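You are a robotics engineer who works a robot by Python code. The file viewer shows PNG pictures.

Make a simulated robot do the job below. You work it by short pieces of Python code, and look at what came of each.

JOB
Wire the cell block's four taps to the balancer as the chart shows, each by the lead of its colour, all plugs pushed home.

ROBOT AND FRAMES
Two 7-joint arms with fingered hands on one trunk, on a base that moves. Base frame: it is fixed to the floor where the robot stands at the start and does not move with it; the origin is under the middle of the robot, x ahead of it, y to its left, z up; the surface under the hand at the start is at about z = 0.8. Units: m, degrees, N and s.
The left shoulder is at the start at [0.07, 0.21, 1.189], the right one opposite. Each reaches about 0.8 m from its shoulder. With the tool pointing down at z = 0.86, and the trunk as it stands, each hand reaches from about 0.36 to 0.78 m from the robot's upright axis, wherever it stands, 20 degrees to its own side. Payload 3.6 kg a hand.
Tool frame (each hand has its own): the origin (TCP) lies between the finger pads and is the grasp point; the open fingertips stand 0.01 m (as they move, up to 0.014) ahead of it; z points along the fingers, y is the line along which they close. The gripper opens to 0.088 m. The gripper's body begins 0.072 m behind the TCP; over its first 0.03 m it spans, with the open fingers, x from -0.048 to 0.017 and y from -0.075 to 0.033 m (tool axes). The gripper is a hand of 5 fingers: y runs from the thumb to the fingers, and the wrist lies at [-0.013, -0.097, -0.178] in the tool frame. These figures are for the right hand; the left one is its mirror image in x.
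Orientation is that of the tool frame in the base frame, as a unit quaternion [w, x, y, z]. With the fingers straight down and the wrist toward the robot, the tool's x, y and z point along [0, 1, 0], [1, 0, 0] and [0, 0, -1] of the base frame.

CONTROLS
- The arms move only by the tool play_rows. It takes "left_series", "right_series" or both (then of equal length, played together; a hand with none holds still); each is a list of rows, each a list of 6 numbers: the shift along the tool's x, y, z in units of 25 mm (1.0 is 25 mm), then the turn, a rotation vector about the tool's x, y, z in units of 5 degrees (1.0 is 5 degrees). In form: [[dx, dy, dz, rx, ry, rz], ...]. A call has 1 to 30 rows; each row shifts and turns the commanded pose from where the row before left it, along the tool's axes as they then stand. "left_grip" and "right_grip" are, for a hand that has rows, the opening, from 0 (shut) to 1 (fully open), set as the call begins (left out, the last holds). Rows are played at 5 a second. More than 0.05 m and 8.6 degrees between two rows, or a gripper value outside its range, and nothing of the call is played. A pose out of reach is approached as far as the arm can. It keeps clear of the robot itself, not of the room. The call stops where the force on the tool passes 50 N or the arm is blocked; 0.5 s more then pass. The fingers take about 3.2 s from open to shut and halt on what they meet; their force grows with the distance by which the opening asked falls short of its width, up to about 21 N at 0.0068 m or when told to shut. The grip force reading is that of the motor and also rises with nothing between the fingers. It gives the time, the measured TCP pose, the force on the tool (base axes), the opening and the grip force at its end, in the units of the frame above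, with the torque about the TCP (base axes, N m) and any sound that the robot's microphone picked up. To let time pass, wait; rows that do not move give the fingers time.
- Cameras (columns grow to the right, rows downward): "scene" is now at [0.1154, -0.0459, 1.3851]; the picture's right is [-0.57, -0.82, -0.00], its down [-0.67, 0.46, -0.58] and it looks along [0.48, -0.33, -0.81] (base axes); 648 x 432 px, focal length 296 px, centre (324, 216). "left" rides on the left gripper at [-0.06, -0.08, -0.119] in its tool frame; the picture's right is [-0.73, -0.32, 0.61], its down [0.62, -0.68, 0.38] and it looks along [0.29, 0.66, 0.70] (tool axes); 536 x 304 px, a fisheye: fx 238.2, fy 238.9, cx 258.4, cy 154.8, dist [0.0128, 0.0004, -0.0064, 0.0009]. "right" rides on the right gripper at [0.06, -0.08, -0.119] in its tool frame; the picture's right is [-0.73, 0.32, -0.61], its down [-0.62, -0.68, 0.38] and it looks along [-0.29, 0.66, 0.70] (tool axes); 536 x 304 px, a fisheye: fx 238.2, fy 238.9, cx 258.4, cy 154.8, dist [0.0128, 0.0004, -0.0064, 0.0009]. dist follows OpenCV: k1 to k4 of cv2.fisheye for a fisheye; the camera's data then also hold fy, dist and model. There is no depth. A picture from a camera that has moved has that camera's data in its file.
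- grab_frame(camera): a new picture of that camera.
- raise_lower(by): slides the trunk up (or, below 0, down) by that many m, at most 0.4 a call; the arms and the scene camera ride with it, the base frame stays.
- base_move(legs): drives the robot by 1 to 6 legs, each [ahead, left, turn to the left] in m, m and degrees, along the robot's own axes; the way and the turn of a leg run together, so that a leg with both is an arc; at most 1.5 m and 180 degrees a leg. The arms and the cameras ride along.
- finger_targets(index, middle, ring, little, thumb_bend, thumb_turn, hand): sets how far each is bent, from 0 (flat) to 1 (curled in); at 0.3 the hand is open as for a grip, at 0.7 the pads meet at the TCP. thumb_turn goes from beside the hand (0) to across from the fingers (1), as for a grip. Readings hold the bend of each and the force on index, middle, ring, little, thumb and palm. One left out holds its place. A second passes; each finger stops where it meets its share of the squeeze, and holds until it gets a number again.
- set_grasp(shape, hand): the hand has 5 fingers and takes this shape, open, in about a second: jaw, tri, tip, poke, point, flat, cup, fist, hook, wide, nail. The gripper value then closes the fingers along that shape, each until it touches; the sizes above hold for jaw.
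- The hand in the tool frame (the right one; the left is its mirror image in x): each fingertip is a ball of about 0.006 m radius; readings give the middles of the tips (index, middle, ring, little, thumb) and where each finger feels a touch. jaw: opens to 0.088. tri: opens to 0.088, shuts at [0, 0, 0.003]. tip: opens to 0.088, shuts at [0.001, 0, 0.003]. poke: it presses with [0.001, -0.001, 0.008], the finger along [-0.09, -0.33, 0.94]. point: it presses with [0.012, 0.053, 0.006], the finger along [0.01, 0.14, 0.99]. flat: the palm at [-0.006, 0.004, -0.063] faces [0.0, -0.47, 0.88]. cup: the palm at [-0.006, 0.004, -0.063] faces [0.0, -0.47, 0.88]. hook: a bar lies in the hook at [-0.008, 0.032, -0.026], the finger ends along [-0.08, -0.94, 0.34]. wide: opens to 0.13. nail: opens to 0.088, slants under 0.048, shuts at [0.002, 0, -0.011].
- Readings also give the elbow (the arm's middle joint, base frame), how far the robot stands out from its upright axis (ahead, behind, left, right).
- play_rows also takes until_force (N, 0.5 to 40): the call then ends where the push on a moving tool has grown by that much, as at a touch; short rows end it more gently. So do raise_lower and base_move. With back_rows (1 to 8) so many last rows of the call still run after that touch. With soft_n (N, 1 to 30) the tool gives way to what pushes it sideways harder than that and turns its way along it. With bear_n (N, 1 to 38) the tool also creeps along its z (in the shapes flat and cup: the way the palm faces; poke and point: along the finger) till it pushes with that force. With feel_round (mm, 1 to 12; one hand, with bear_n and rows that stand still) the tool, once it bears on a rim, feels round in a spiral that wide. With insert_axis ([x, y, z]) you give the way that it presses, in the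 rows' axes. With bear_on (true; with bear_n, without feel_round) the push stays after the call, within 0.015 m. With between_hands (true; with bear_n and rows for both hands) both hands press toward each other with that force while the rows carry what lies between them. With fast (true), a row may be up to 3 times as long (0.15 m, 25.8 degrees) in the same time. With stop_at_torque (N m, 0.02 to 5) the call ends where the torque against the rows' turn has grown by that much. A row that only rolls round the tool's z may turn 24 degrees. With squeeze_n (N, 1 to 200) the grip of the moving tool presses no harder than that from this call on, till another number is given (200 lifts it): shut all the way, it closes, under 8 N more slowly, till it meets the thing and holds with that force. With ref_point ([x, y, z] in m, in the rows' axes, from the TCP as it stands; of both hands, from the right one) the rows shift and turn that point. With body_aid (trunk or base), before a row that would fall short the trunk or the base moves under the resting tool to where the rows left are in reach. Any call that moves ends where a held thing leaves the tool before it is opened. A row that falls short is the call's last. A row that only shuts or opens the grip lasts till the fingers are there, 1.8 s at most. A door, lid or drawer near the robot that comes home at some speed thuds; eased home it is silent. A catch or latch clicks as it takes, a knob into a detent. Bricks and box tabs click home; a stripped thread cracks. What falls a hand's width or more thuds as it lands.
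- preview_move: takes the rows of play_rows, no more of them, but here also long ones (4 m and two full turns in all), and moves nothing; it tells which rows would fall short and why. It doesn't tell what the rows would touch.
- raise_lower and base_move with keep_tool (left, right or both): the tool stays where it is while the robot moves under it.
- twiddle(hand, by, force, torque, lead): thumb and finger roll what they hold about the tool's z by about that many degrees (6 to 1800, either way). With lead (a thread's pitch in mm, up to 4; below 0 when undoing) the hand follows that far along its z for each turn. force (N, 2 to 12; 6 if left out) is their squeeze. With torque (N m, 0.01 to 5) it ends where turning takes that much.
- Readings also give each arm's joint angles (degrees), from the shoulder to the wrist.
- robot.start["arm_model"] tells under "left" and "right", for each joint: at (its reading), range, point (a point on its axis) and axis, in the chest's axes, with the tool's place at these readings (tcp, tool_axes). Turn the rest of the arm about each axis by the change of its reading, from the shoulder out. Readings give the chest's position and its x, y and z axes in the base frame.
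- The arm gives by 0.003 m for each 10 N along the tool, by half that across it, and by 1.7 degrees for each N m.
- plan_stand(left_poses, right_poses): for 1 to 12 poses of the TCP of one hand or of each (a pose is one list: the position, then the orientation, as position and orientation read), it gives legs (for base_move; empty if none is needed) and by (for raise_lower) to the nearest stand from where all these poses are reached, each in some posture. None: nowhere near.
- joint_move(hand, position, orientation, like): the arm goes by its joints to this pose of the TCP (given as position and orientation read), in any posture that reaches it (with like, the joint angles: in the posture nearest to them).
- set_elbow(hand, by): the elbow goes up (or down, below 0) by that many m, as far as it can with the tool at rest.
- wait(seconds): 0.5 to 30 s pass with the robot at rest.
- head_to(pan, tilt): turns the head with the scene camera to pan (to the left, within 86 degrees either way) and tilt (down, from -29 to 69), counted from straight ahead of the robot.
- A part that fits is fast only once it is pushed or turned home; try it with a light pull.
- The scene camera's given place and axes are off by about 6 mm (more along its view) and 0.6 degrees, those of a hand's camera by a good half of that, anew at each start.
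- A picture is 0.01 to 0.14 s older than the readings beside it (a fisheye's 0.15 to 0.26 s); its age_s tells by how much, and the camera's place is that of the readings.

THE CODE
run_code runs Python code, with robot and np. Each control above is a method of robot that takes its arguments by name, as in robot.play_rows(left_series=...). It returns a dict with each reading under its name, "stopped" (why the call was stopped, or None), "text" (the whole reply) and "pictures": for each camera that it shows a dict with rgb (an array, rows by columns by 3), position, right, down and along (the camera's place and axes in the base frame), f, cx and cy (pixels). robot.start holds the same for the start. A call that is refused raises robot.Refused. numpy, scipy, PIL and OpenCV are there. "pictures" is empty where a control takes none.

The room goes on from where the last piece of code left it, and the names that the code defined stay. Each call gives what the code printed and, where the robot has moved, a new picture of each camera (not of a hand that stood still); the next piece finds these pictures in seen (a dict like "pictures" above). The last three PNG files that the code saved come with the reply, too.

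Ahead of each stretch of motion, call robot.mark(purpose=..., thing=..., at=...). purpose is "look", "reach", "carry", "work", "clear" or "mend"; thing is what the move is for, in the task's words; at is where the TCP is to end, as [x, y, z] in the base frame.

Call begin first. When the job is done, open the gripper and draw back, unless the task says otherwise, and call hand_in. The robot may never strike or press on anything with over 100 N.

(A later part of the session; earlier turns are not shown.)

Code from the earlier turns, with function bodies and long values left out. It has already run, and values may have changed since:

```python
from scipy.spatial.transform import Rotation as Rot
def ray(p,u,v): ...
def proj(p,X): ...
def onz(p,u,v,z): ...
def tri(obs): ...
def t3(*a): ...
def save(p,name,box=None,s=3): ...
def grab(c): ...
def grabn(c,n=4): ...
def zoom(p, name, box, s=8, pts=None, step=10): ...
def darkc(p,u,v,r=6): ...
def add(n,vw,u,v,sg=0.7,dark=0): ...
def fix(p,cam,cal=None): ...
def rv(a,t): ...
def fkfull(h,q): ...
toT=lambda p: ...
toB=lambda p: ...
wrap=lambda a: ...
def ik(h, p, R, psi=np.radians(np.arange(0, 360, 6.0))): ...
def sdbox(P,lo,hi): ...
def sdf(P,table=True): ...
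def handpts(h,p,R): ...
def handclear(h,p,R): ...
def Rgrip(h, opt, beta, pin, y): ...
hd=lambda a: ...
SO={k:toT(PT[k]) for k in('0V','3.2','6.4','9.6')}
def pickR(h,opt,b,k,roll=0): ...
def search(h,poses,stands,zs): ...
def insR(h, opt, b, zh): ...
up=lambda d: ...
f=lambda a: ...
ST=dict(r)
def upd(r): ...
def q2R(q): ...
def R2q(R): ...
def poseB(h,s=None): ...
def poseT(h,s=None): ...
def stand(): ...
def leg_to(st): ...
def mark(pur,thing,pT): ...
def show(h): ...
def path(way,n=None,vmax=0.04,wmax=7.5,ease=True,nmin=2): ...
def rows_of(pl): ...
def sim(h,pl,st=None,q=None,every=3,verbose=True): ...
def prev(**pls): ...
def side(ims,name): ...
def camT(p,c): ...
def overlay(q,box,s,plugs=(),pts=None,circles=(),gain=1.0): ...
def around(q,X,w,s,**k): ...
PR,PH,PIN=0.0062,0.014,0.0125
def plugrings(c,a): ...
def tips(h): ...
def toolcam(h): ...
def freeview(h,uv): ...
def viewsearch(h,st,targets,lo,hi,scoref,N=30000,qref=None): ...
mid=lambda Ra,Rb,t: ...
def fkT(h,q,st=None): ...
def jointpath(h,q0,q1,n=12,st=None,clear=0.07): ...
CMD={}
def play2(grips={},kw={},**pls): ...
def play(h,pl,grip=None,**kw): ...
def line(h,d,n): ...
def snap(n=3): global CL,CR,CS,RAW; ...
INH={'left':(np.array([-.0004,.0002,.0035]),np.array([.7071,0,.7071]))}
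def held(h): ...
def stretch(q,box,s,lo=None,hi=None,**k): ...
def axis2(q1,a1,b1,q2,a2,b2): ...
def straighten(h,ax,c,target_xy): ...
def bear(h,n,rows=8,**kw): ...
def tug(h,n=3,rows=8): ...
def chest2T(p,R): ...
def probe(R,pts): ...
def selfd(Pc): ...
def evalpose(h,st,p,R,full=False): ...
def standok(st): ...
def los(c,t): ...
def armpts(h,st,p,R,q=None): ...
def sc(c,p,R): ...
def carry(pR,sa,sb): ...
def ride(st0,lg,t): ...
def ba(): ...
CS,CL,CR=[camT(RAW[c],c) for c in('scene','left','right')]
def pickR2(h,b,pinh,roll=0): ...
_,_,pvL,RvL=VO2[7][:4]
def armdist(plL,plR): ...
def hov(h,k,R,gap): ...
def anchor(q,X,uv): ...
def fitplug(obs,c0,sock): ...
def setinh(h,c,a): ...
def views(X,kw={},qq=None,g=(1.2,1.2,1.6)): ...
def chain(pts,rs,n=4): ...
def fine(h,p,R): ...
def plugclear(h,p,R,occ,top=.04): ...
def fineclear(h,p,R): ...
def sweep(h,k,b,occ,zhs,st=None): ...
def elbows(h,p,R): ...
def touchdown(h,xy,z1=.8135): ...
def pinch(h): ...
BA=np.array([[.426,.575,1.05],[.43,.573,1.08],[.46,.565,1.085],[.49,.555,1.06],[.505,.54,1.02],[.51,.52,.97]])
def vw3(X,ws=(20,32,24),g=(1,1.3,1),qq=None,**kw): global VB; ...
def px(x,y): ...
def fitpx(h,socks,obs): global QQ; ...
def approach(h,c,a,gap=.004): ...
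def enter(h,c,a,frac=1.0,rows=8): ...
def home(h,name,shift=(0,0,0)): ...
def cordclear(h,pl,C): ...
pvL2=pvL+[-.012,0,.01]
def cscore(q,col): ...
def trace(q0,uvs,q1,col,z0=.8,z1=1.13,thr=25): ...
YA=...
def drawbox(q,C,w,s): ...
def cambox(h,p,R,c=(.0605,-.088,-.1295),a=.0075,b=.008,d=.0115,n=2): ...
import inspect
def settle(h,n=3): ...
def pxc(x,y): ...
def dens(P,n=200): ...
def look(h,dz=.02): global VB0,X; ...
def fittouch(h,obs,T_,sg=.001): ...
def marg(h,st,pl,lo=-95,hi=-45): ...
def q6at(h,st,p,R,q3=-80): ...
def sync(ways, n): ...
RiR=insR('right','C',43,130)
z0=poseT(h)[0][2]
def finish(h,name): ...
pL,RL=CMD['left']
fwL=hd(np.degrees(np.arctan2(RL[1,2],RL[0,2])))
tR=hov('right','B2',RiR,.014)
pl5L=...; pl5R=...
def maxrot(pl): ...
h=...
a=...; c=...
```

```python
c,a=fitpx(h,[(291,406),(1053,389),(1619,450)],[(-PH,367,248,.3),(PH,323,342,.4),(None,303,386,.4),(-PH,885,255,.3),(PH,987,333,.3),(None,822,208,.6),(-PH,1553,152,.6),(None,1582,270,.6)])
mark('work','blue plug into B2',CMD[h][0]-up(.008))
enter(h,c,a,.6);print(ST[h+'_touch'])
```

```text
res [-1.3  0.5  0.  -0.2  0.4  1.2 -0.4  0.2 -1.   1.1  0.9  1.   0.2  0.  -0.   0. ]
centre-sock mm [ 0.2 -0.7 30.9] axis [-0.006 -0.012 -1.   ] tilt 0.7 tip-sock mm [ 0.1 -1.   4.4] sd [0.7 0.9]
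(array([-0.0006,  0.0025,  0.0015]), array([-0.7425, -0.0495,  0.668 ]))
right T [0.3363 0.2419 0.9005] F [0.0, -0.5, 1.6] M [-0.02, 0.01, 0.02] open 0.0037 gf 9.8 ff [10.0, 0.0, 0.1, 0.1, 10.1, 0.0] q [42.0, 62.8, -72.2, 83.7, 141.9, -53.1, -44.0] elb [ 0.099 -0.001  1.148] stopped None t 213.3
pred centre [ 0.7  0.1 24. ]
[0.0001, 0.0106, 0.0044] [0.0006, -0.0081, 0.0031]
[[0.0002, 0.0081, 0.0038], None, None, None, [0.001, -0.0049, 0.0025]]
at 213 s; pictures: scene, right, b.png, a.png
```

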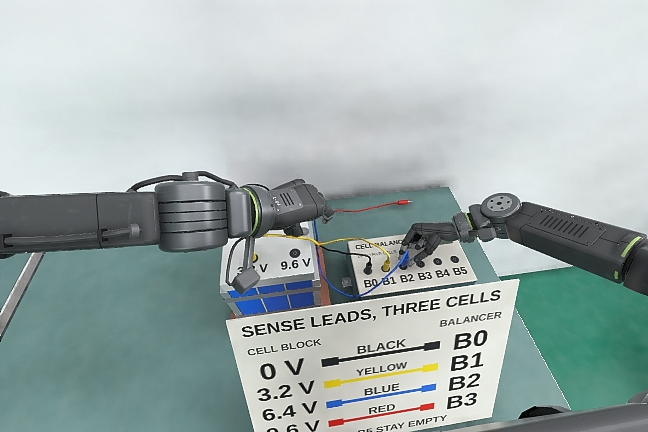

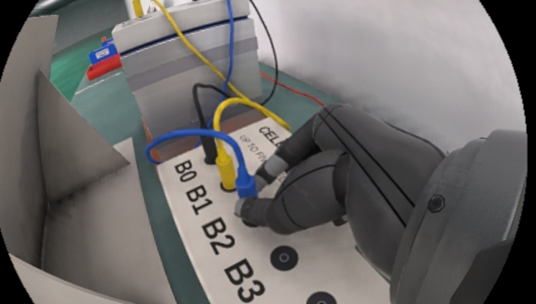

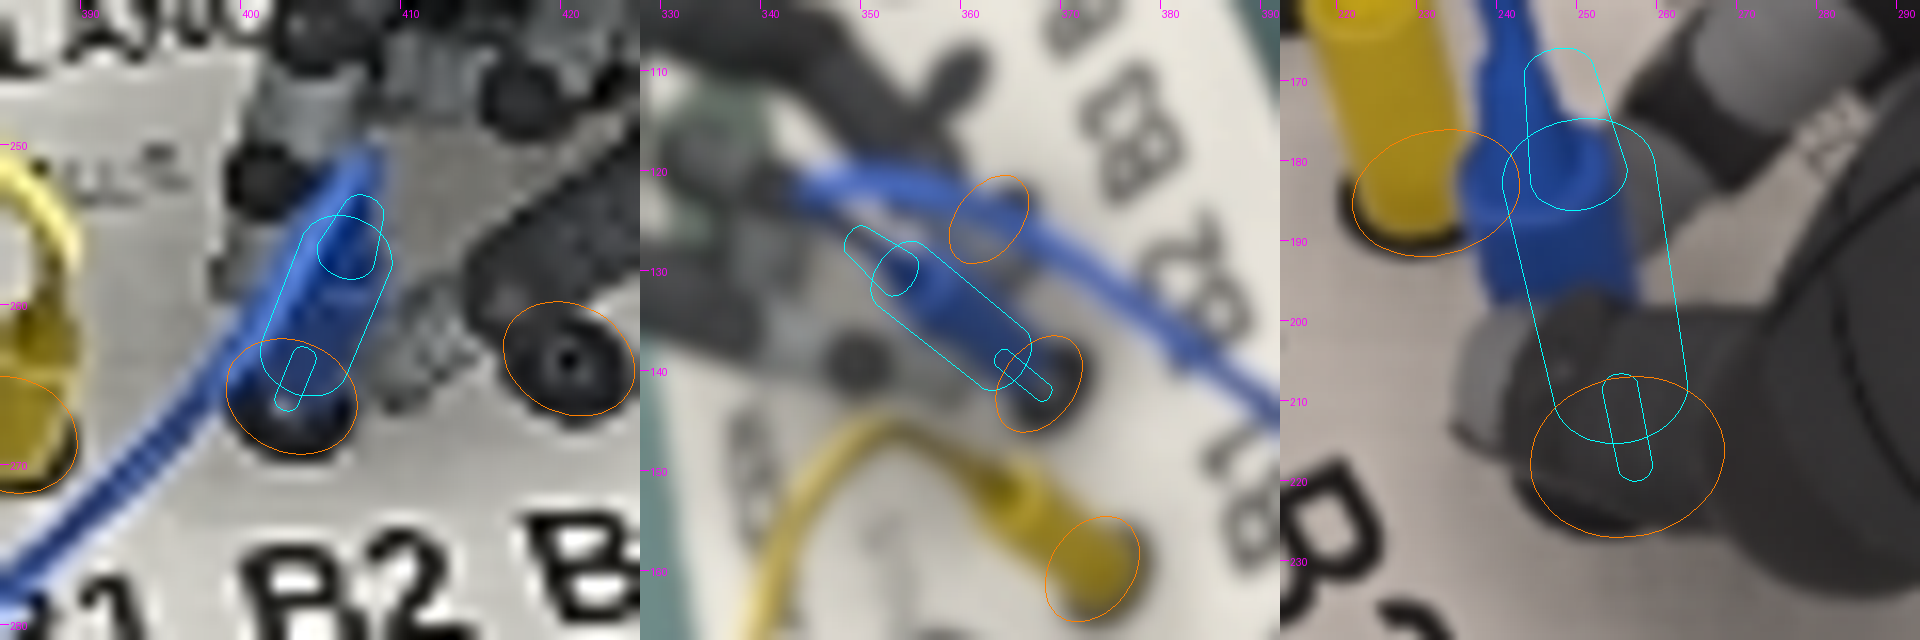

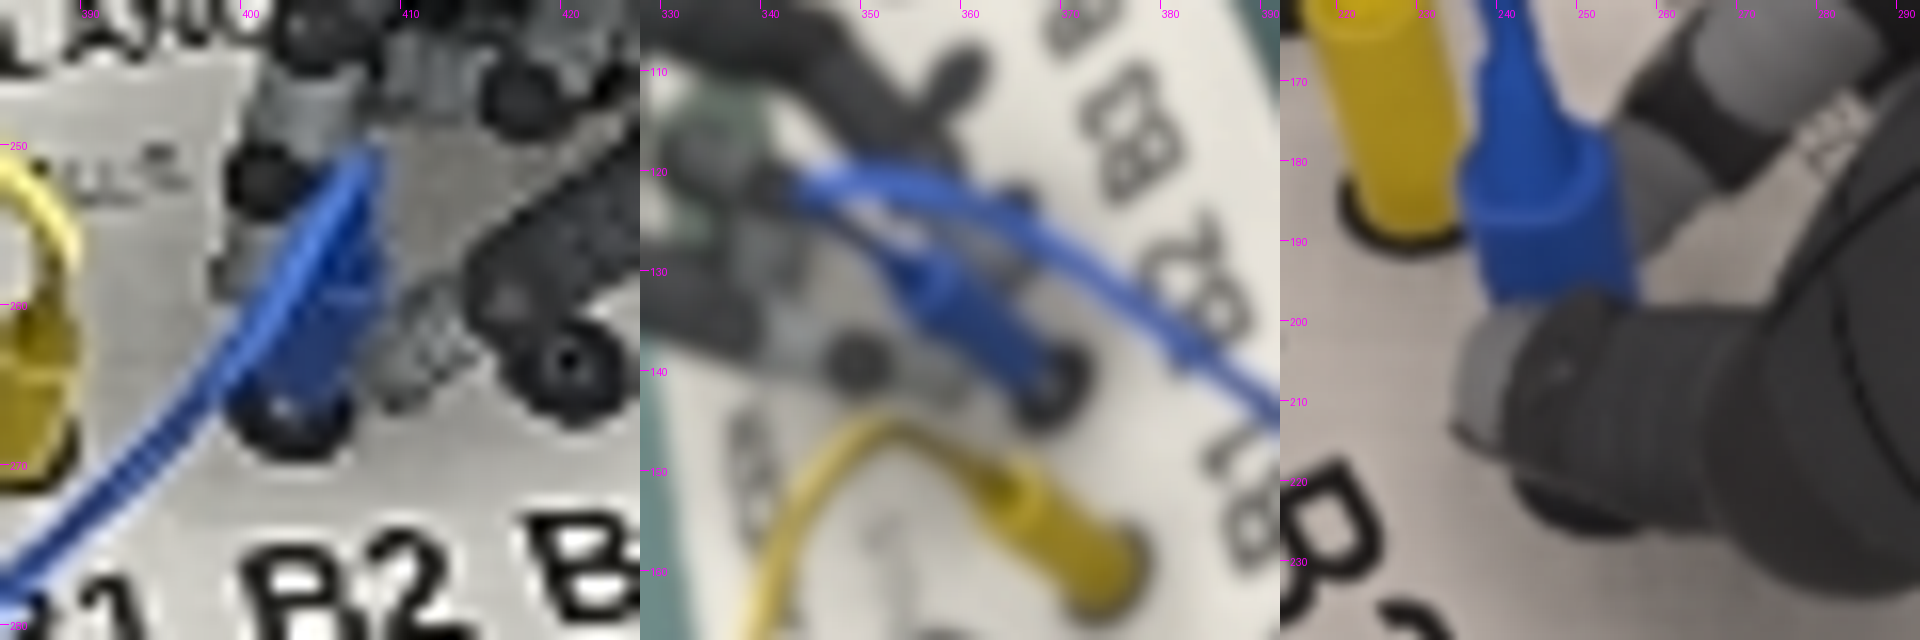

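```python
def home2(h,name):
    global z0
    z0=poseT(h)[0][2]
    mark('work',name,CMD[h][0]-up(.01))
    r=bear(h,8,5);dz=z0-poseT(h)[0][2];print('sank',dz,ST.get(h+'_touch'))
    ff=ST[h+'_finger forces']
    if dz<.0015 or min(ff[0],ff[4])<7: return False
    return finish(h,name)
print(home2(h,'blue plug in B2'));look(h)
```

```text
right T [0.3364 0.2414 0.8974] F [0.8, 0.3, 2.1] M [-0.01, -0.01, -0.02] open 0.003 gf 21.2 ff [22.6, 0.0, 0.0, 0.0, 22.1, 0.0] q [41.7, 62.4, -72.0, 83.0, 142.0, -53.2, -44.5] elb [0.103 0.002 1.147] stopped None t 214.5
sank 0.0030999999999999917 [[0.0014, 0.0087, 0.004], None, None, None, [0.0019, -0.0045, 0.0025]]
right T [0.3369 0.2398 0.8896] F [0.1, -1.4, 12.6] M [0.07, 0.0, -0.04] open 0.0035 gf 21.6 ff [23.5, 0.0, 0.1, 0.1, 24.6, 0.0] q [40.8, 61.2, -71.7, 80.9, 142.3, -53.7, -45.9] elb [0.104 0.001 1.143] stopped None t 216.8
['heard: snap']
sank 0.0109
right T [0.3348 0.2403 0.8925] F [-3.0, -0.8, -4.8] M [-0.07, 0.09, 0.03] open 0.0022 gf 20.8 ff [19.2, 0.0, 0.0, 0.0, 21.4, 0.0] q [41.1, 62.0, -71.7, 82.6, 141.4, -53.3, -44.2] elb [ 0.1   -0.     1.146] stopped None t 218.5
net 0.008
True
[0.0008, 0.0111, 0.0035] [-0.005, -0.0068, 0.0018]
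at 219 s; pictures: scene, right, b.png, a.png
```

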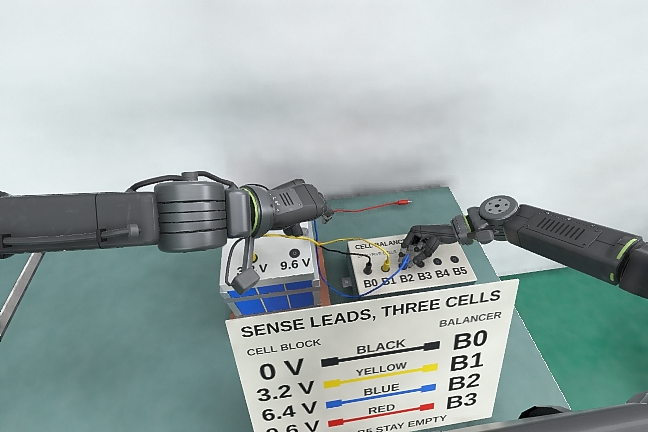

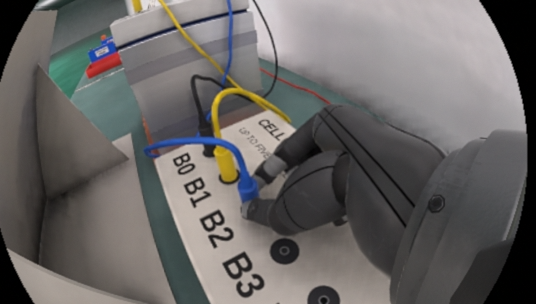

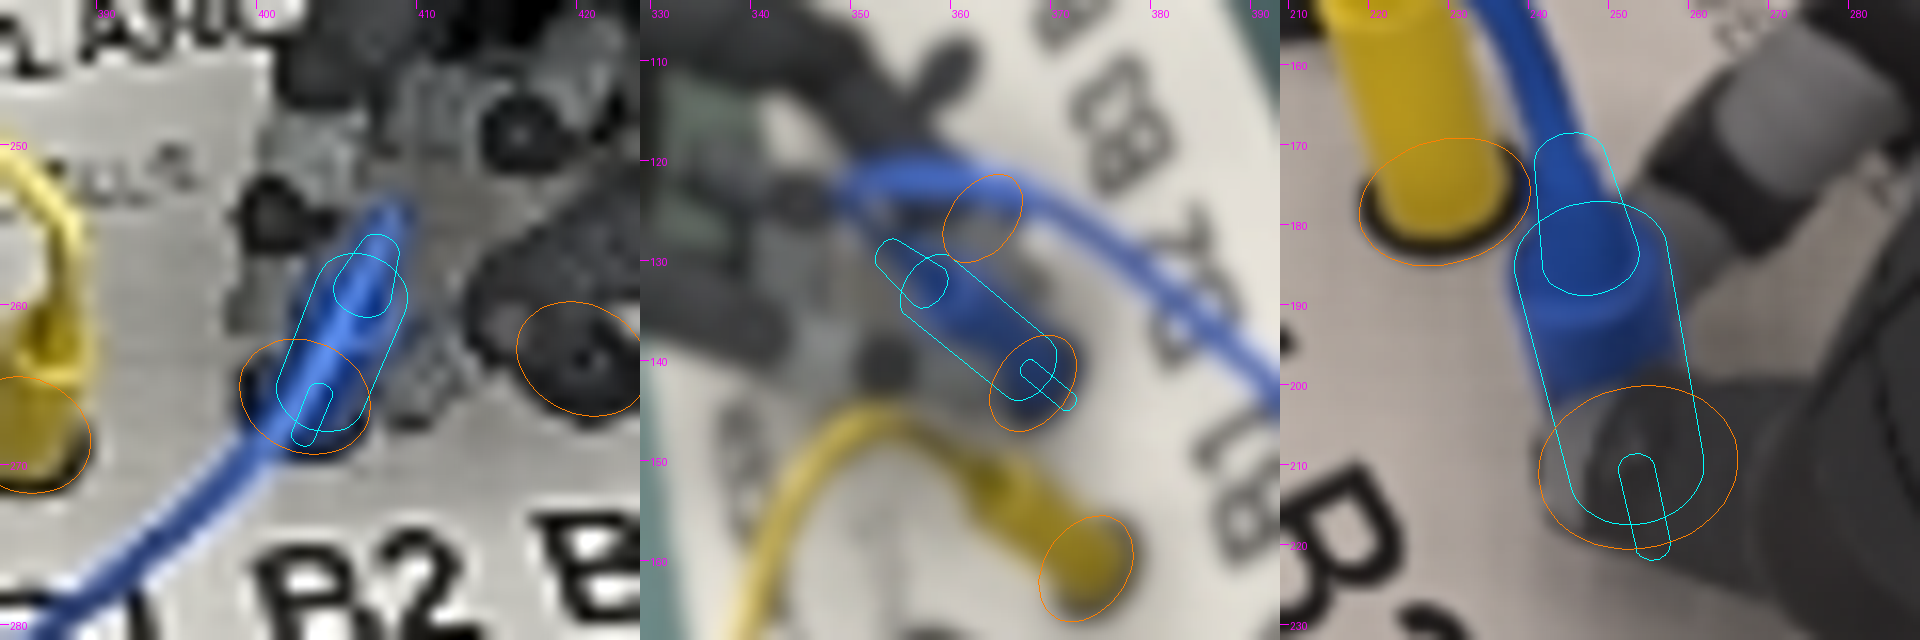

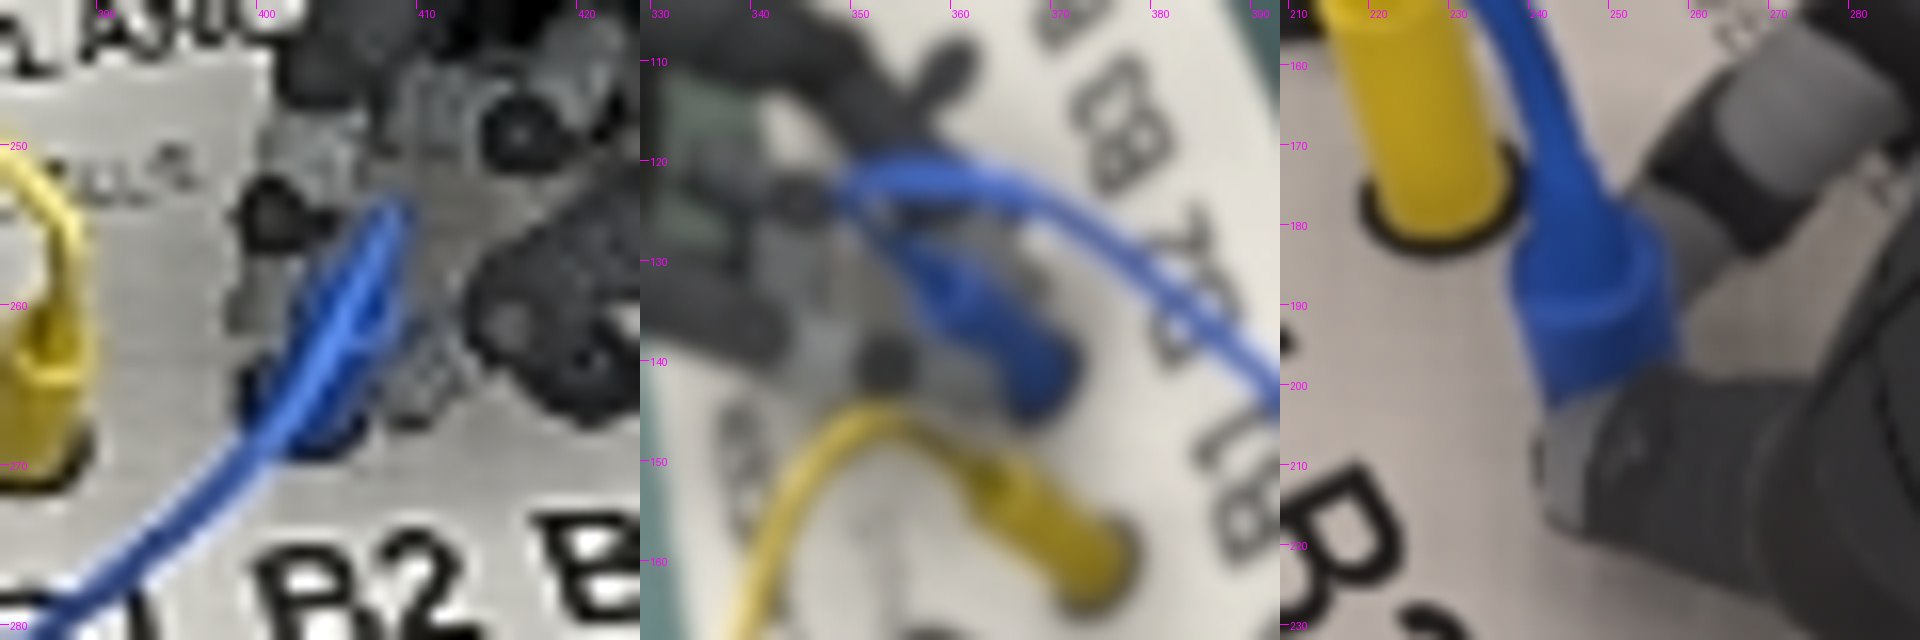

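```python
CLv,CRv,CSv=CL,CR,CS
overlay(CL,(190,200,400,304),7,pts=np.array(YA),circles=[(SO['9.6'],.009)]).save('a.png')
overlay(CS,(215,175,365,295),8,pts=np.array(YA),circles=[(SO['9.6'],.009)]).save('b.png')
rL=np.array([.572,.790,.806]);rR=np.array([.571,.155,.806])
for b in (40,43,46):
    elbows('right',rR+[0,.004,.003],pickR2('right',b,-90));elbows('left',rL+[0,-.004,.003],pickR2('left',b,90))
    print(b,fineclear('left',rL+[0,-.004,.03],pickR2('left',b,90)),handclear('left',rL+[0,-.004,.03],pickR2('left',b,90)),sdf(cambox('left',rL+[0,-.004,.003],pickR2('left',b,90))).min(),sdf(cambox('right',rR+[0,.004,.003],pickR2('right',b,-90))).min())
print(stand())
```

```text
[0.571 0.159 0.809] [(-145, -43, 1.17, 0.069), (-133, -46, 1.16, 0.056), (-121, -48, 1.14, 0.04), (-109, -50, 1.13, 0.023), (-96, -52, 1.11, 0.003), (-84, -53, 1.1, -0.016), (-71, -53, 1.08, -0.035), (-58, -53, 1.07, -0.052), (-46, -52, 1.05, -0.058), (-34, -51, 1.04, -0.058), (-23, -49, 1.03, -0.059)]
[0.572 0.786 0.809] [(-145, -42, 1.17, 0.038), (-133, -45, 1.16, 0.041), (-121, -48, 1.14, 0.043), (-108, -50, 1.13, 0.044), (-96, -51, 1.11, 0.045), (-83, -52, 1.1, 0.045), (-70, -53, 1.08, 0.044), (-58, -53, 1.07, 0.043), (-46, -52, 1.05, 0.041), (-34, -51, 1.04, 0.038), (-22, -49, 1.03, 0.035)]
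40 0.013000000000000018 0.018000000000000033 0.03667659698494144 0.049699999999999994
[0.571 0.159 0.809] [(-145, -45, 1.16, 0.062), (-133, -47, 1.15, 0.05), (-121, -50, 1.14, 0.035), (-109, -52, 1.12, 0.019), (-97, -53, 1.11, 0.001), (-84, -54, 1.09, -0.017), (-72, -54, 1.08, -0.034), (-59, -54, 1.07, -0.05), (-47, -53, 1.05, -0.055), (-35, -51, 1.04, -0.056), (-24, -49, 1.04, -0.057)]
[0.572 0.786 0.809] [(-145, -44, 1.16, 0.031), (-133, -47, 1.15, 0.033), (-121, -49, 1.14, 0.035), (-109, -51, 1.12, 0.036), (-96, -53, 1.11, 0.037), (-84, -53, 1.09, 0.037), (-71, -54, 1.08, 0.036), (-59, -53, 1.07, 0.035), (-47, -52, 1.05, 0.033), (-35, -51, 1.04, 0.031), (-23, -49, 1.04, 0.028)]
43 0.013000000000000018 0.018000000000000033 0.03389509154832983 0.04609546405276438
[0.571 0.159 0.809] [(-145, -46, 1.15, 0.053), (-134, -49, 1.14, 0.042), (-122, -51, 1.13, 0.029), (-109, -53, 1.12, 0.014), (-97, -54, 1.11, -0.001), (-85, -54, 1.09, -0.018), (-72, -54, 1.08, -0.033), (-60, -54, 1.07, -0.047), (-48, -53, 1.06, -0.053), (-36, -51, 1.05, -0.054), (-24, -49, 1.04, -0.055)]
[0.572 0.786 0.809] [(-145, -46, 1.15, 0.023), (-133, -48, 1.14, 0.025), (-121, -51, 1.13, 0.027), (-109, -52, 1.12, 0.028), (-97, -53, 1.11, 0.029), (-84, -54, 1.09, 0.029), (-72, -54, 1.08, 0.028), (-59, -54, 1.07, 0.027), (-47, -52, 1.06, 0.026), (-35, -51, 1.05, 0.024), (-24, -49, 1.04, 0.021)]
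46 0.012858798974480244 0.01585879897448024 0.031534709197163786 0.03931793536498601
(np.float64(-0.08385519311344879), np.float64(0.4677751560182586), np.float64(-0.07252618863101362), np.float64(1.2675))
at 219 s; pictures: a.png, b.png
```

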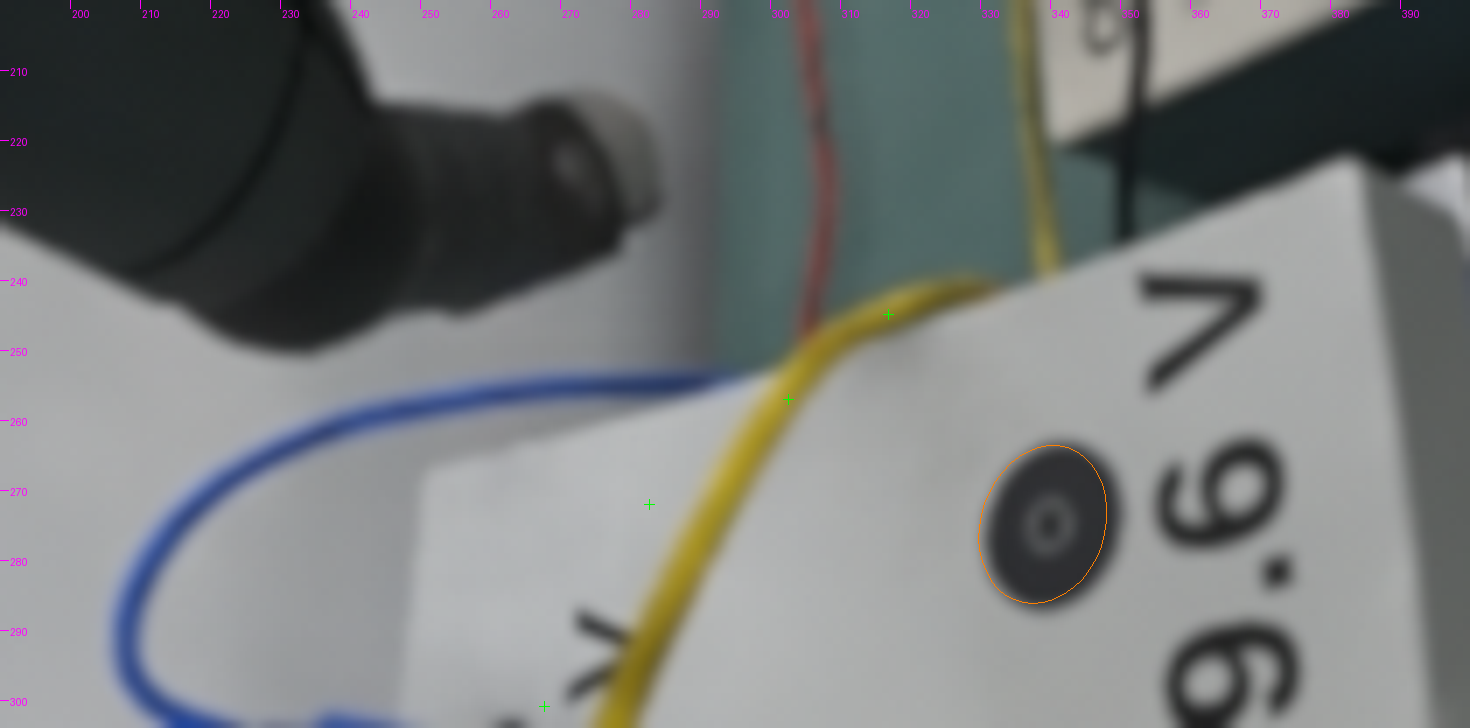

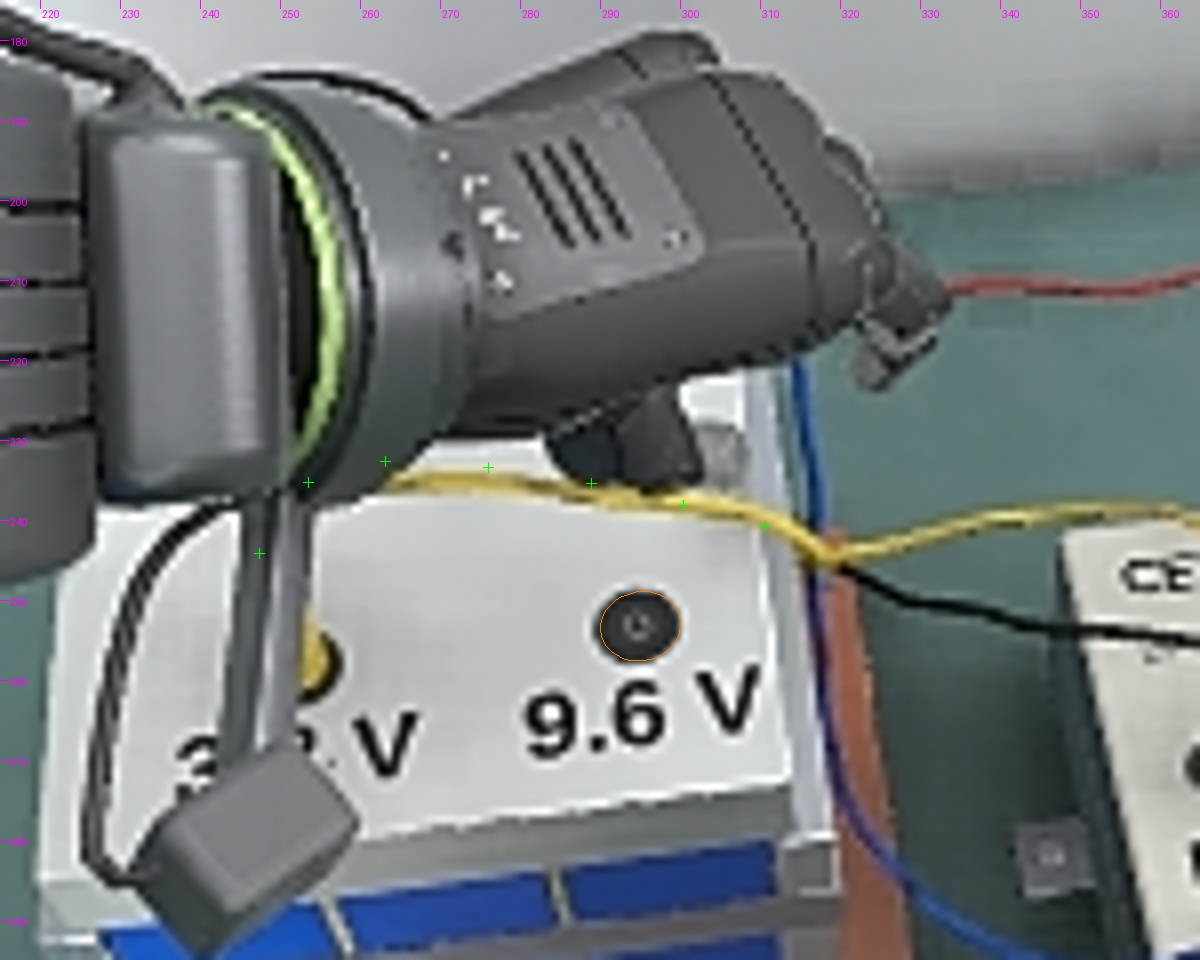

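```python
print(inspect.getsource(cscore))
o=trace(CS,[(265,235.2),(272,235),(279,235.5),(286,236.3),(293,237),(300,237.7),(305,238.3),(310,239.3),(315,242)],CL,'yellow',z0=.9)
o=trace(CS,[(265,235.2),(272,235),(279,235.5),(286,236.3),(293,237),(300,237.7),(305,238.3),(310,239.3),(315,242)],CR,'yellow',z0=.9)
```

```text
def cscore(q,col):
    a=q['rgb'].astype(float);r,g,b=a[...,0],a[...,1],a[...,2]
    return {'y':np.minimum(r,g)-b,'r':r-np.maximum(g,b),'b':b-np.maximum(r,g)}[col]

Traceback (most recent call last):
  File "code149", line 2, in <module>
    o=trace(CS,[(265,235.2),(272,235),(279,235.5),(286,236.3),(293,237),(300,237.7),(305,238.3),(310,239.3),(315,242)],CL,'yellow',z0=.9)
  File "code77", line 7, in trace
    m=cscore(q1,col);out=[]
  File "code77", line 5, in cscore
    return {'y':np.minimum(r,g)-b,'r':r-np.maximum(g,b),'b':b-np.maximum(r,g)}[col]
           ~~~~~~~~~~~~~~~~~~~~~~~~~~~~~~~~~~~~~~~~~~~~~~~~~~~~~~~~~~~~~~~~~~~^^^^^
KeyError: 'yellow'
at 219 s; pictures: none, as the robot has not moved
```

```python
uv=[(265,235.2),(272,235),(279,235.5),(286,236.3),(293,237),(300,237.7),(305,238.3),(310,239.3),(315,242)]
o=trace(CS,uv,CL,'y',z0=.9);o=trace(CS,uv,CR,'y',z0=.9)
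```

```text
(265, 235.2) []
(272, 235) []
(279, 235.5) [[0.333, 0.497, 1.057]]
(286, 236.3) [[0.333, 0.486, 1.051]]
(293, 237) [[0.335, 0.474, 1.044]]
(300, 237.7) [[0.339, 0.463, 1.033]]
(305, 238.3) [[0.343, 0.454, 1.024]]
(310, 239.3) [[0.349, 0.445, 1.009]]
(315, 242) [[0.354, 0.436, 0.991]]
(265, 235.2) []
(272, 235) []
(279, 235.5) []
(286, 236.3) []
(293, 237) [[0.357, 0.475, 1.012]]
(300, 237.7) [[0.355, 0.463, 1.01]]
(305, 238.3) [[0.353, 0.454, 1.009]]
(310, 239.3) [[0.352, 0.445, 1.005]]
(315, 242) [[0.357, 0.436, 0.987]]
at 219 s; pictures: none, as the robot has not moved
```

```python
YA=dens([[.326,.55,1.045],[.328,.546,1.06],[.33,.533,1.069],[.331,.515,1.066],[.333,.497,1.057],[.333,.486,1.051],[.335,.474,1.044],[.339,.463,1.033],[.343,.454,1.024],[.349,.445,1.009]],40)
UA=dens([[.426,.5,1.045],[.428,.496,1.065],[.436,.478,1.075],[.445,.455,1.06],[.448,.44,1.03],[.445,.43,.99]],30)
BA=dens(BA,30)
for zh in (0,-10,-20,-30,-40,-50,-60,-110,-120,-130,-140,-150,-160,-170):
    R=insR('left','C',43,zh);p=SO['9.6']+up(.017)
    ps=[(p+up(d),R) for d in (0,.015,.03,.045)]
    es=[evalpose('left',st,p,R) for st in((-.084,.468,0,1.2675),(-.16,.42,0,1.2675),(-.2,.36,0,1.2675),(-.16,.36,10,1.2675))]
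    print('zh',zh,'plug %.3f'%plugclear('left',p,R,['0V','3.2','6.4']),'yellow',cordclear('left',ps,YA),'blue %.3f black %.3f'%(cordclear('left',ps,UA)[0],cordclear('left',ps,BA)[0]),'room %.3f'%fineclear('left',p+up(.02),R),[round(float(e[0]),3) for e in es],None if es[0][1] is None else es[0][1].round(0))
for st in((-.084,.468,0,1.2675),(-.16,.42,0,1.2675),(-.2,.36,0,1.2675),(-.16,.36,10,1.2675)):
    print(evalpose('right',st,SO['B3']+up(.017),RiR)[:2],evalpose('left',st,pvL2,RvL)[:2])
```

```text
zh 0 plug 0.034 yellow [0.009, 0.005, -0.0, 0.006] blue 0.096 black 0.124 room 0.021 [-1.0, 0.009, 0.003, 0.01] None
zh -10 plug 0.030 yellow [0.011, 0.007, -0.002, 0.005] blue 0.093 black 0.120 room 0.018 [-1.0, 0.007, -0.017, 0.012] None
zh -20 plug 0.025 yellow [0.013, 0.004, -0.004, 0.005] blue 0.090 black 0.115 room 0.016 [-0.025, 0.008, 0.002, 0.008] [-16. -23. -44. 123. -72. -80. 100.]
zh -30 plug 0.023 yellow [0.009, -0.0, -0.005, 0.006] blue 0.087 black 0.111 room 0.016 [0.001, 0.003, 0.008, 0.01] [ 125.  -23. -140.  129.   61.  -78. -127.]
zh -40 plug 0.023 yellow [0.004, -0.006, -0.002, 0.008] blue 0.082 black 0.105 room 0.017 [0.008, 0.007, 0.018, 0.023] [ 124.  -19. -143.  133.   47.  -78. -129.]
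zh -50 plug 0.016 yellow [-0.0, -0.003, -0.002, 0.007] blue 0.078 black 0.101 room 0.019 [0.012, 0.017, 0.035, 0.031] [-10.  -6. -37. 137. -33. -77.  78.]
zh -60 plug 0.007 yellow [-0.006, -0.001, -0.008, 0.003] blue 0.074 black 0.097 room 0.023 [0.017, 0.034, 0.056, 0.055] [-11.  -6. -30. 138. -19. -74.  65.]
zh -110 plug -0.003 yellow [-0.005, -0.003, 0.001, 0.003] blue 0.056 black 0.061 room 0.027 [0.058, 0.104, 0.093, 0.096] [ 19.  33. -34. 125.  56. -61.  47.]
zh -120 plug 0.005 yellow [-0.011, -0.004, 0.005, 0.01] blue 0.049 black 0.052 room 0.027 [0.077, 0.114, 0.102, 0.103] [ 31.  40. -44. 118.  72. -54.  37.]
zh -130 plug 0.007 yellow [-0.012, -0.006, 0.006, 0.015] blue 0.038 black 0.042 room 0.027 [0.096, 0.11, 0.083, 0.085] [ 45.  44. -59. 112.  90. -48.  24.]
zh -140 plug 0.009 yellow [-0.003, -0.01, 0.002, 0.013] blue 0.028 black 0.029 room 0.027 [0.114, 0.086, 0.055, 0.059] [ 73.  45. -93. 105. 123. -37.  -0.]
zh -150 plug 0.012 yellow [-0.004, -0.006, -0.002, 0.01] blue 0.018 black 0.013 room 0.027 [0.099, 0.058, 0.029, 0.032] [ 74.  40. -93.  97. 131. -47. -12.]
zh -160 plug 0.007 yellow [-0.002, -0.001, -0.003, 0.009] blue 0.013 black 0.001 room 0.027 [0.072, 0.035, -1.0, -1.0] [ 75.  35. -93.  90. 136. -57. -21.]
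zh -170 plug 0.001 yellow [0.002, 0.0, -0.004, 0.008] blue 0.002 black -0.005 room 0.027 [0.049, 0.004, -1.0, -1.0] [  80.   29. -100.   82.  144.  -65.  -32.]
(np.float64(0.06349773914410554), array([ 39.3213,  62.2019, -67.2765,  76.7571, 138.5945, -59.8341, -43.9909])) (np.float64(0.03633951897786523), array([ 46.4541,  31.6107, -54.4557, 131.8868,  46.5059, -66.3014,   5.8349]))
(np.float64(0.05811077606451647), array([ 55.7931,  48.1971, -83.1395,  60.7136, 144.6297, -59.9824, -44.1692])) (np.float64(0.07651658164750569), array([ 57.1052,  41.4123, -59.6993, 118.4945,  63.7288, -51.4339,  -6.0843]))
(np.float64(0.06524167396466626), array([ 58.0704,  36.9617, -82.1654,  51.9342, 141.48  , -59.2528, -40.3194])) (np.float64(0.10114525446326024), array([ 61.3503,  48.9309, -62.0914, 110.2849,  80.4905, -45.3722, -22.1991]))
(np.float64(0.08906796342482654), array([ 37.2768,  58.595 , -62.1675,  77.2099, 134.3107, -51.052 , -34.3983])) (np.float64(0.09973002071194878), array([ 66.0299,  39.0157, -68.942 , 110.7567,  78.7521, -45.286 , -20.1163]))
at 219 s; pictures: none, as the robot has not moved
```

```python
print(onz(CS,404.5,202.5,.806))
RrL=pickR2('left',42,90);RrR=pickR2('right',41,-90)
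pR,RR=CMD['right'];pL,RL=CMD['left'];fwR=hd(np.degrees(np.arctan2(RR[1,2],RR[0,2])))
mL=np.array([.56,.786,.91]);mR=np.array([.545,.155,.92])
pl6L,pl6R=sync([[(0,pL,RL),(.12,np.array([.34,.455,1.125]),mid(RL,RrL,.04)),(.42,np.array([.45,.60,1.14]),mid(RL,RrL,.3)),(.72,np.array([.53,.74,1.05]),mid(RL,RrL,.68)),(1,mL,RrL)],
  [(0,pR,RR),(.15,pR-fwR*.025+up(.022),RR),(.45,np.array([.42,.185,.965]),mid(RR,RrR,.3)),(.75,np.array([.495,.16,.96]),mid(RR,RrR,.7)),(1,mR,RrR)]],24)
sim('left',pl6L,every=2);sim('right',pl6R,every=2);print(maxrot(pl6L),maxrot(pl6R))
print(cordclear('left',pl6L,np.vstack([BA,YA,UA])));print([round(float(plugclear('right',*x,['B0','B1'],.075)),3) for x in pl6R])
elbows('right',mR,RrR)
prev(left=pl6L,right=pl6R)
```

```text
[0.57   0.1522 0.806 ]
0 [0.324 0.435 1.085] [ 85.  41. -94. 132.  42. -42.  35.] elb [0.23 0.88 1.24] arm 0.132 self 0.130 hand 0.073 jm 12 dq 1
2 [0.327 0.439 1.1  ] [ 87.  41. -93. 132.  46. -44.  34.] elb [0.23 0.88 1.25] arm 0.147 self 0.131 hand 0.089 jm 12 dq 2
4 [0.34  0.455 1.125] [ 90.  43. -90. 132.  53. -46.  31.] elb [0.22 0.89 1.27] arm 0.174 self 0.134 hand 0.116 jm 12 dq 4
6 [0.368 0.489 1.133] [ 92.  47. -89. 130.  56. -49.  29.] elb [0.21 0.9  1.27] arm 0.193 self 0.138 hand 0.130 jm 14 dq 2
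8 [0.407 0.54  1.138] [ 93.  51. -89. 125.  61. -51.  23.] elb [0.19 0.92 1.28] arm 0.218 self 0.145 hand 0.149 jm 19 dq 3
10 [0.445 0.593 1.14 ] [ 94.  55. -90. 119.  63. -52.  17.] elb [0.17 0.93 1.28] arm 0.243 self 0.149 hand 0.145 jm 25 dq 3
12 [0.475 0.641 1.13 ] [ 93.  56. -90. 115.  59. -56.  18.] elb [0.17 0.93 1.28] arm 0.254 self 0.150 hand 0.117 jm 25 dq 3
14 [0.503 0.692 1.1  ] [ 89.  56. -90. 109.  51. -59.  21.] elb [0.17 0.93 1.26] arm 0.240 self 0.150 hand 0.091 jm 22 dq 4
16 [0.525 0.732 1.061] [ 83.  54. -89. 103.  42. -62.  25.] elb [0.18 0.93 1.24] arm 0.215 self 0.147 hand 0.069 jm 19 dq 5
18 [0.54  0.755 1.023] [ 78.  50. -89.  96.  33. -66.  31.] elb [0.19 0.91 1.22] arm 0.179 self 0.142 hand 0.053 jm 15 dq 4
20 [0.552 0.774 0.977] [ 72.  44. -89.  86.  26. -69.  37.] elb [0.21 0.89 1.2 ] arm 0.135 self 0.133 hand 0.041 jm 12 dq 5
22 [0.558 0.784 0.931] [ 68.  37. -90.  75.  20. -70.  42.] elb [0.22 0.86 1.17] arm 0.091 self 0.121 hand 0.029 jm 11 dq 5
24 [0.56  0.786 0.91 ] [ 66.  33. -90.  69.  18. -71.  44.] elb [0.23 0.84 1.16] arm 0.071 self 0.115 hand 0.025 jm 10 dq 2
0 [0.335 0.24  0.892] [ 40.  61. -70.  81. 141. -54. -45.] elb [ 0.09 -0.01  1.15] arm 0.075 self 0.151 hand 0.000 jm 23 dq 1
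2 [0.337 0.235 0.898] [ 41.  62. -70.  81. 141. -55. -44.] elb [ 0.09 -0.01  1.15] arm 0.079 self 0.152 hand 0.005 jm 23 dq 1
4 [0.346 0.224 0.91 ] [ 43.  62. -71.  79. 142. -57. -44.] elb [ 0.09 -0.01  1.16] arm 0.087 self 0.152 hand 0.017 jm 22 dq 2
6 [0.361 0.212 0.927] [ 48.  65. -73.  83. 137. -54. -38.] elb [ 0.09 -0.02  1.17] arm 0.098 self 0.156 hand 0.038 jm 27 dq 4
8 [0.384 0.201 0.948] [ 57.  67. -78.  88. 127. -49. -28.] elb [ 0.09 -0.03  1.2 ] arm 0.110 self 0.159 hand 0.064 jm 32 dq 5
10 [0.409 0.19  0.963] [ 66.  68. -84.  90. 116. -46. -17.] elb [ 0.1  -0.03  1.22] arm 0.123 self 0.159 hand 0.085 jm 35 dq 6
12 [0.432 0.18  0.965] [ 72.  66. -89.  92. 100. -44.  -3.] elb [ 0.11 -0.03  1.23] arm 0.126 self 0.158 hand 0.099 jm 37 dq 10
14 [0.457 0.17  0.964] [ 76.  63. -92.  94.  80. -46.  14.] elb [ 0.13 -0.02  1.23] arm 0.123 self 0.154 hand 0.113 jm 35 dq 10
16 [0.481 0.163 0.962] [ 77.  59. -94.  94.  62. -51.  28.] elb [ 0.15 -0.01  1.23] arm 0.117 self 0.149 hand 0.098 jm 30 dq 9
18 [0.503 0.159 0.958] [ 77.  53. -96.  92.  47. -58.  38.] elb [0.17 0.01 1.22] arm 0.110 self 0.142 hand 0.081 jm 23 dq 7
20 [0.523 0.156 0.945] [ 75.  46. -96.  87.  35. -65.  44.] elb [0.2  0.04 1.21] arm 0.094 self 0.133 hand 0.065 jm 16 dq 6
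22 [0.539 0.155 0.928] [ 72.  39. -97.  80.  26. -70.  48.] elb [0.22 0.07 1.19] arm 0.077 self 0.123 hand 0.051 jm 11 dq 4
24 [0.545 0.155 0.92 ] [ 71.  36. -98.  76.  22. -72.  49.] elb [0.23 0.08 1.18] arm 0.066 self 0.117 hand 0.045 jm 9 dq 1
5.041876610121415 6.132538254075749
[0.038, 0.041, 0.047, 0.056, 0.061, 0.06, 0.063, 0.069, 0.056, 0.047, 0.05, 0.061, 0.077, 0.094, 0.108, 0.113, 0.099, 0.086, 0.077, 0.074, 0.075, 0.075, 0.069, 0.065, 0.063]
[0.025, 0.027, 0.031, 0.036, 0.044, 0.052, 0.062, 0.074, 0.086, 0.098, 0.109, 0.119, 0.129, 0.14, 0.151, 0.151, 0.141, 0.132, 0.123, 0.114, 0.106, 0.101, 0.101, 0.103, 0.104]
[0.545 0.155 0.92 ] [(-144, -57, 1.29, 0.144), (-132, -62, 1.26, 0.128), (-119, -66, 1.23, 0.107), (-104, -70, 1.2, 0.081), (-90, -73, 1.16, 0.052), (-75, -75, 1.13, 0.023), (-61, -76, 1.1, -0.007), (-48, -76, 1.07, -0.035), (-36, -75, 1.04, -0.041), (-25, -73, 1.02, -0.046), (-14, -70, 1.01, -0.048)]
every row is in reach
at 219 s; pictures: scene
```

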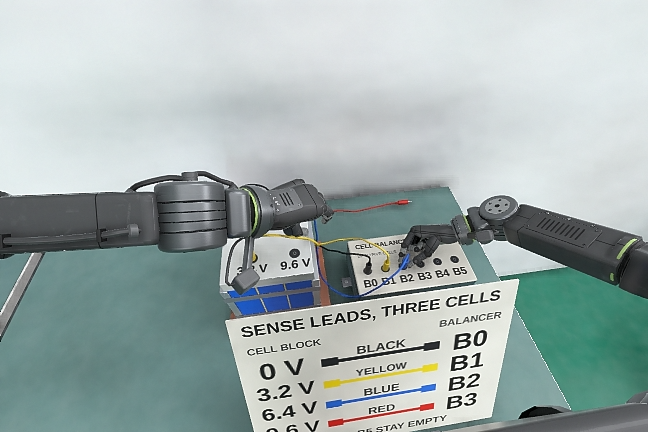

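```python
mR=np.array([.545,.155,.94])
pl6L,pl6R=sync([[(0,pL,RL),(.12,np.array([.34,.455,1.125]),mid(RL,RrL,.04)),(.42,np.array([.45,.60,1.14]),mid(RL,RrL,.3)),(.72,np.array([.53,.74,1.05]),mid(RL,RrL,.68)),(1,mL,RrL)],
  [(0,pR,RR),(.15,pR-fwR*.025+up(.022),RR),(.45,np.array([.42,.185,.965]),mid(RR,RrR,.3)),(.75,np.array([.495,.16,.965]),mid(RR,RrR,.7)),(1,mR,RrR)]],22)
mark('clear','blue plug in B2',pR-fwR*.025+up(.022))
play('right',[CMD['right']]*5,grip=.25)
if ST['right_opening']>.018:
    mark('reach','red lead, both plugs',rR)
    play2({},left=pl6L,right=pl6R)
snap(5)
side([around(CL,rL,30,12,plugs=[(rL,hd(90))]),around(CR,rR,30,12,plugs=[(rR,hd(-90))])],'a.png')
overlay(CS,(150,150,480,330),5,plugs=[(rL,hd(90)),(rR,hd(-90))],pts=np.vstack([YA[::4],UA[::4],BA[::4]])).save('b.png')
```

```text
right T [0.3351 0.2407 0.8925] F [0.6, 0.0, -0.1] M [0.03, -0.03, 0.0] open 0.0214 gf 0.1 ff [0.0, 0.1, 0.0, 0.0, 0.1, 0.0] q [41.1, 62.0, -71.6, 82.4, 141.4, -53.4, -44.3] elb [ 0.1   -0.     1.146] stopped None t 221.2
left T [0.5613 0.7864 0.91  ] F [0.4, -0.4, -0.3] M [-0.03, 0.03, 0.02] open 0.0241 gf 0.0 ff [0.0, 0.0, 0.0, 0.1, 0.0, 0.0] q [76.4, 32.9, -109.0, 71.0, 27.4, -67.6, 54.0] elb [0.247 0.822 1.194] stopped None t 226.2
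right T [0.5466 0.1549 0.9419] F [0.6, 0.0, 0.3] M [-0.01, 0.01, -0.02] open 0.0214 gf 0.0 ff [0.0, 0.0, 0.1, 0.0, 0.1, 0.1] q [71.8, 38.2, -95.0, 79.8, 22.7, -75.1, 46.9] elb [0.231 0.091 1.185] stopped None t 226.2
at 226 s; pictures: scene, right, left, a.png, b.png
```

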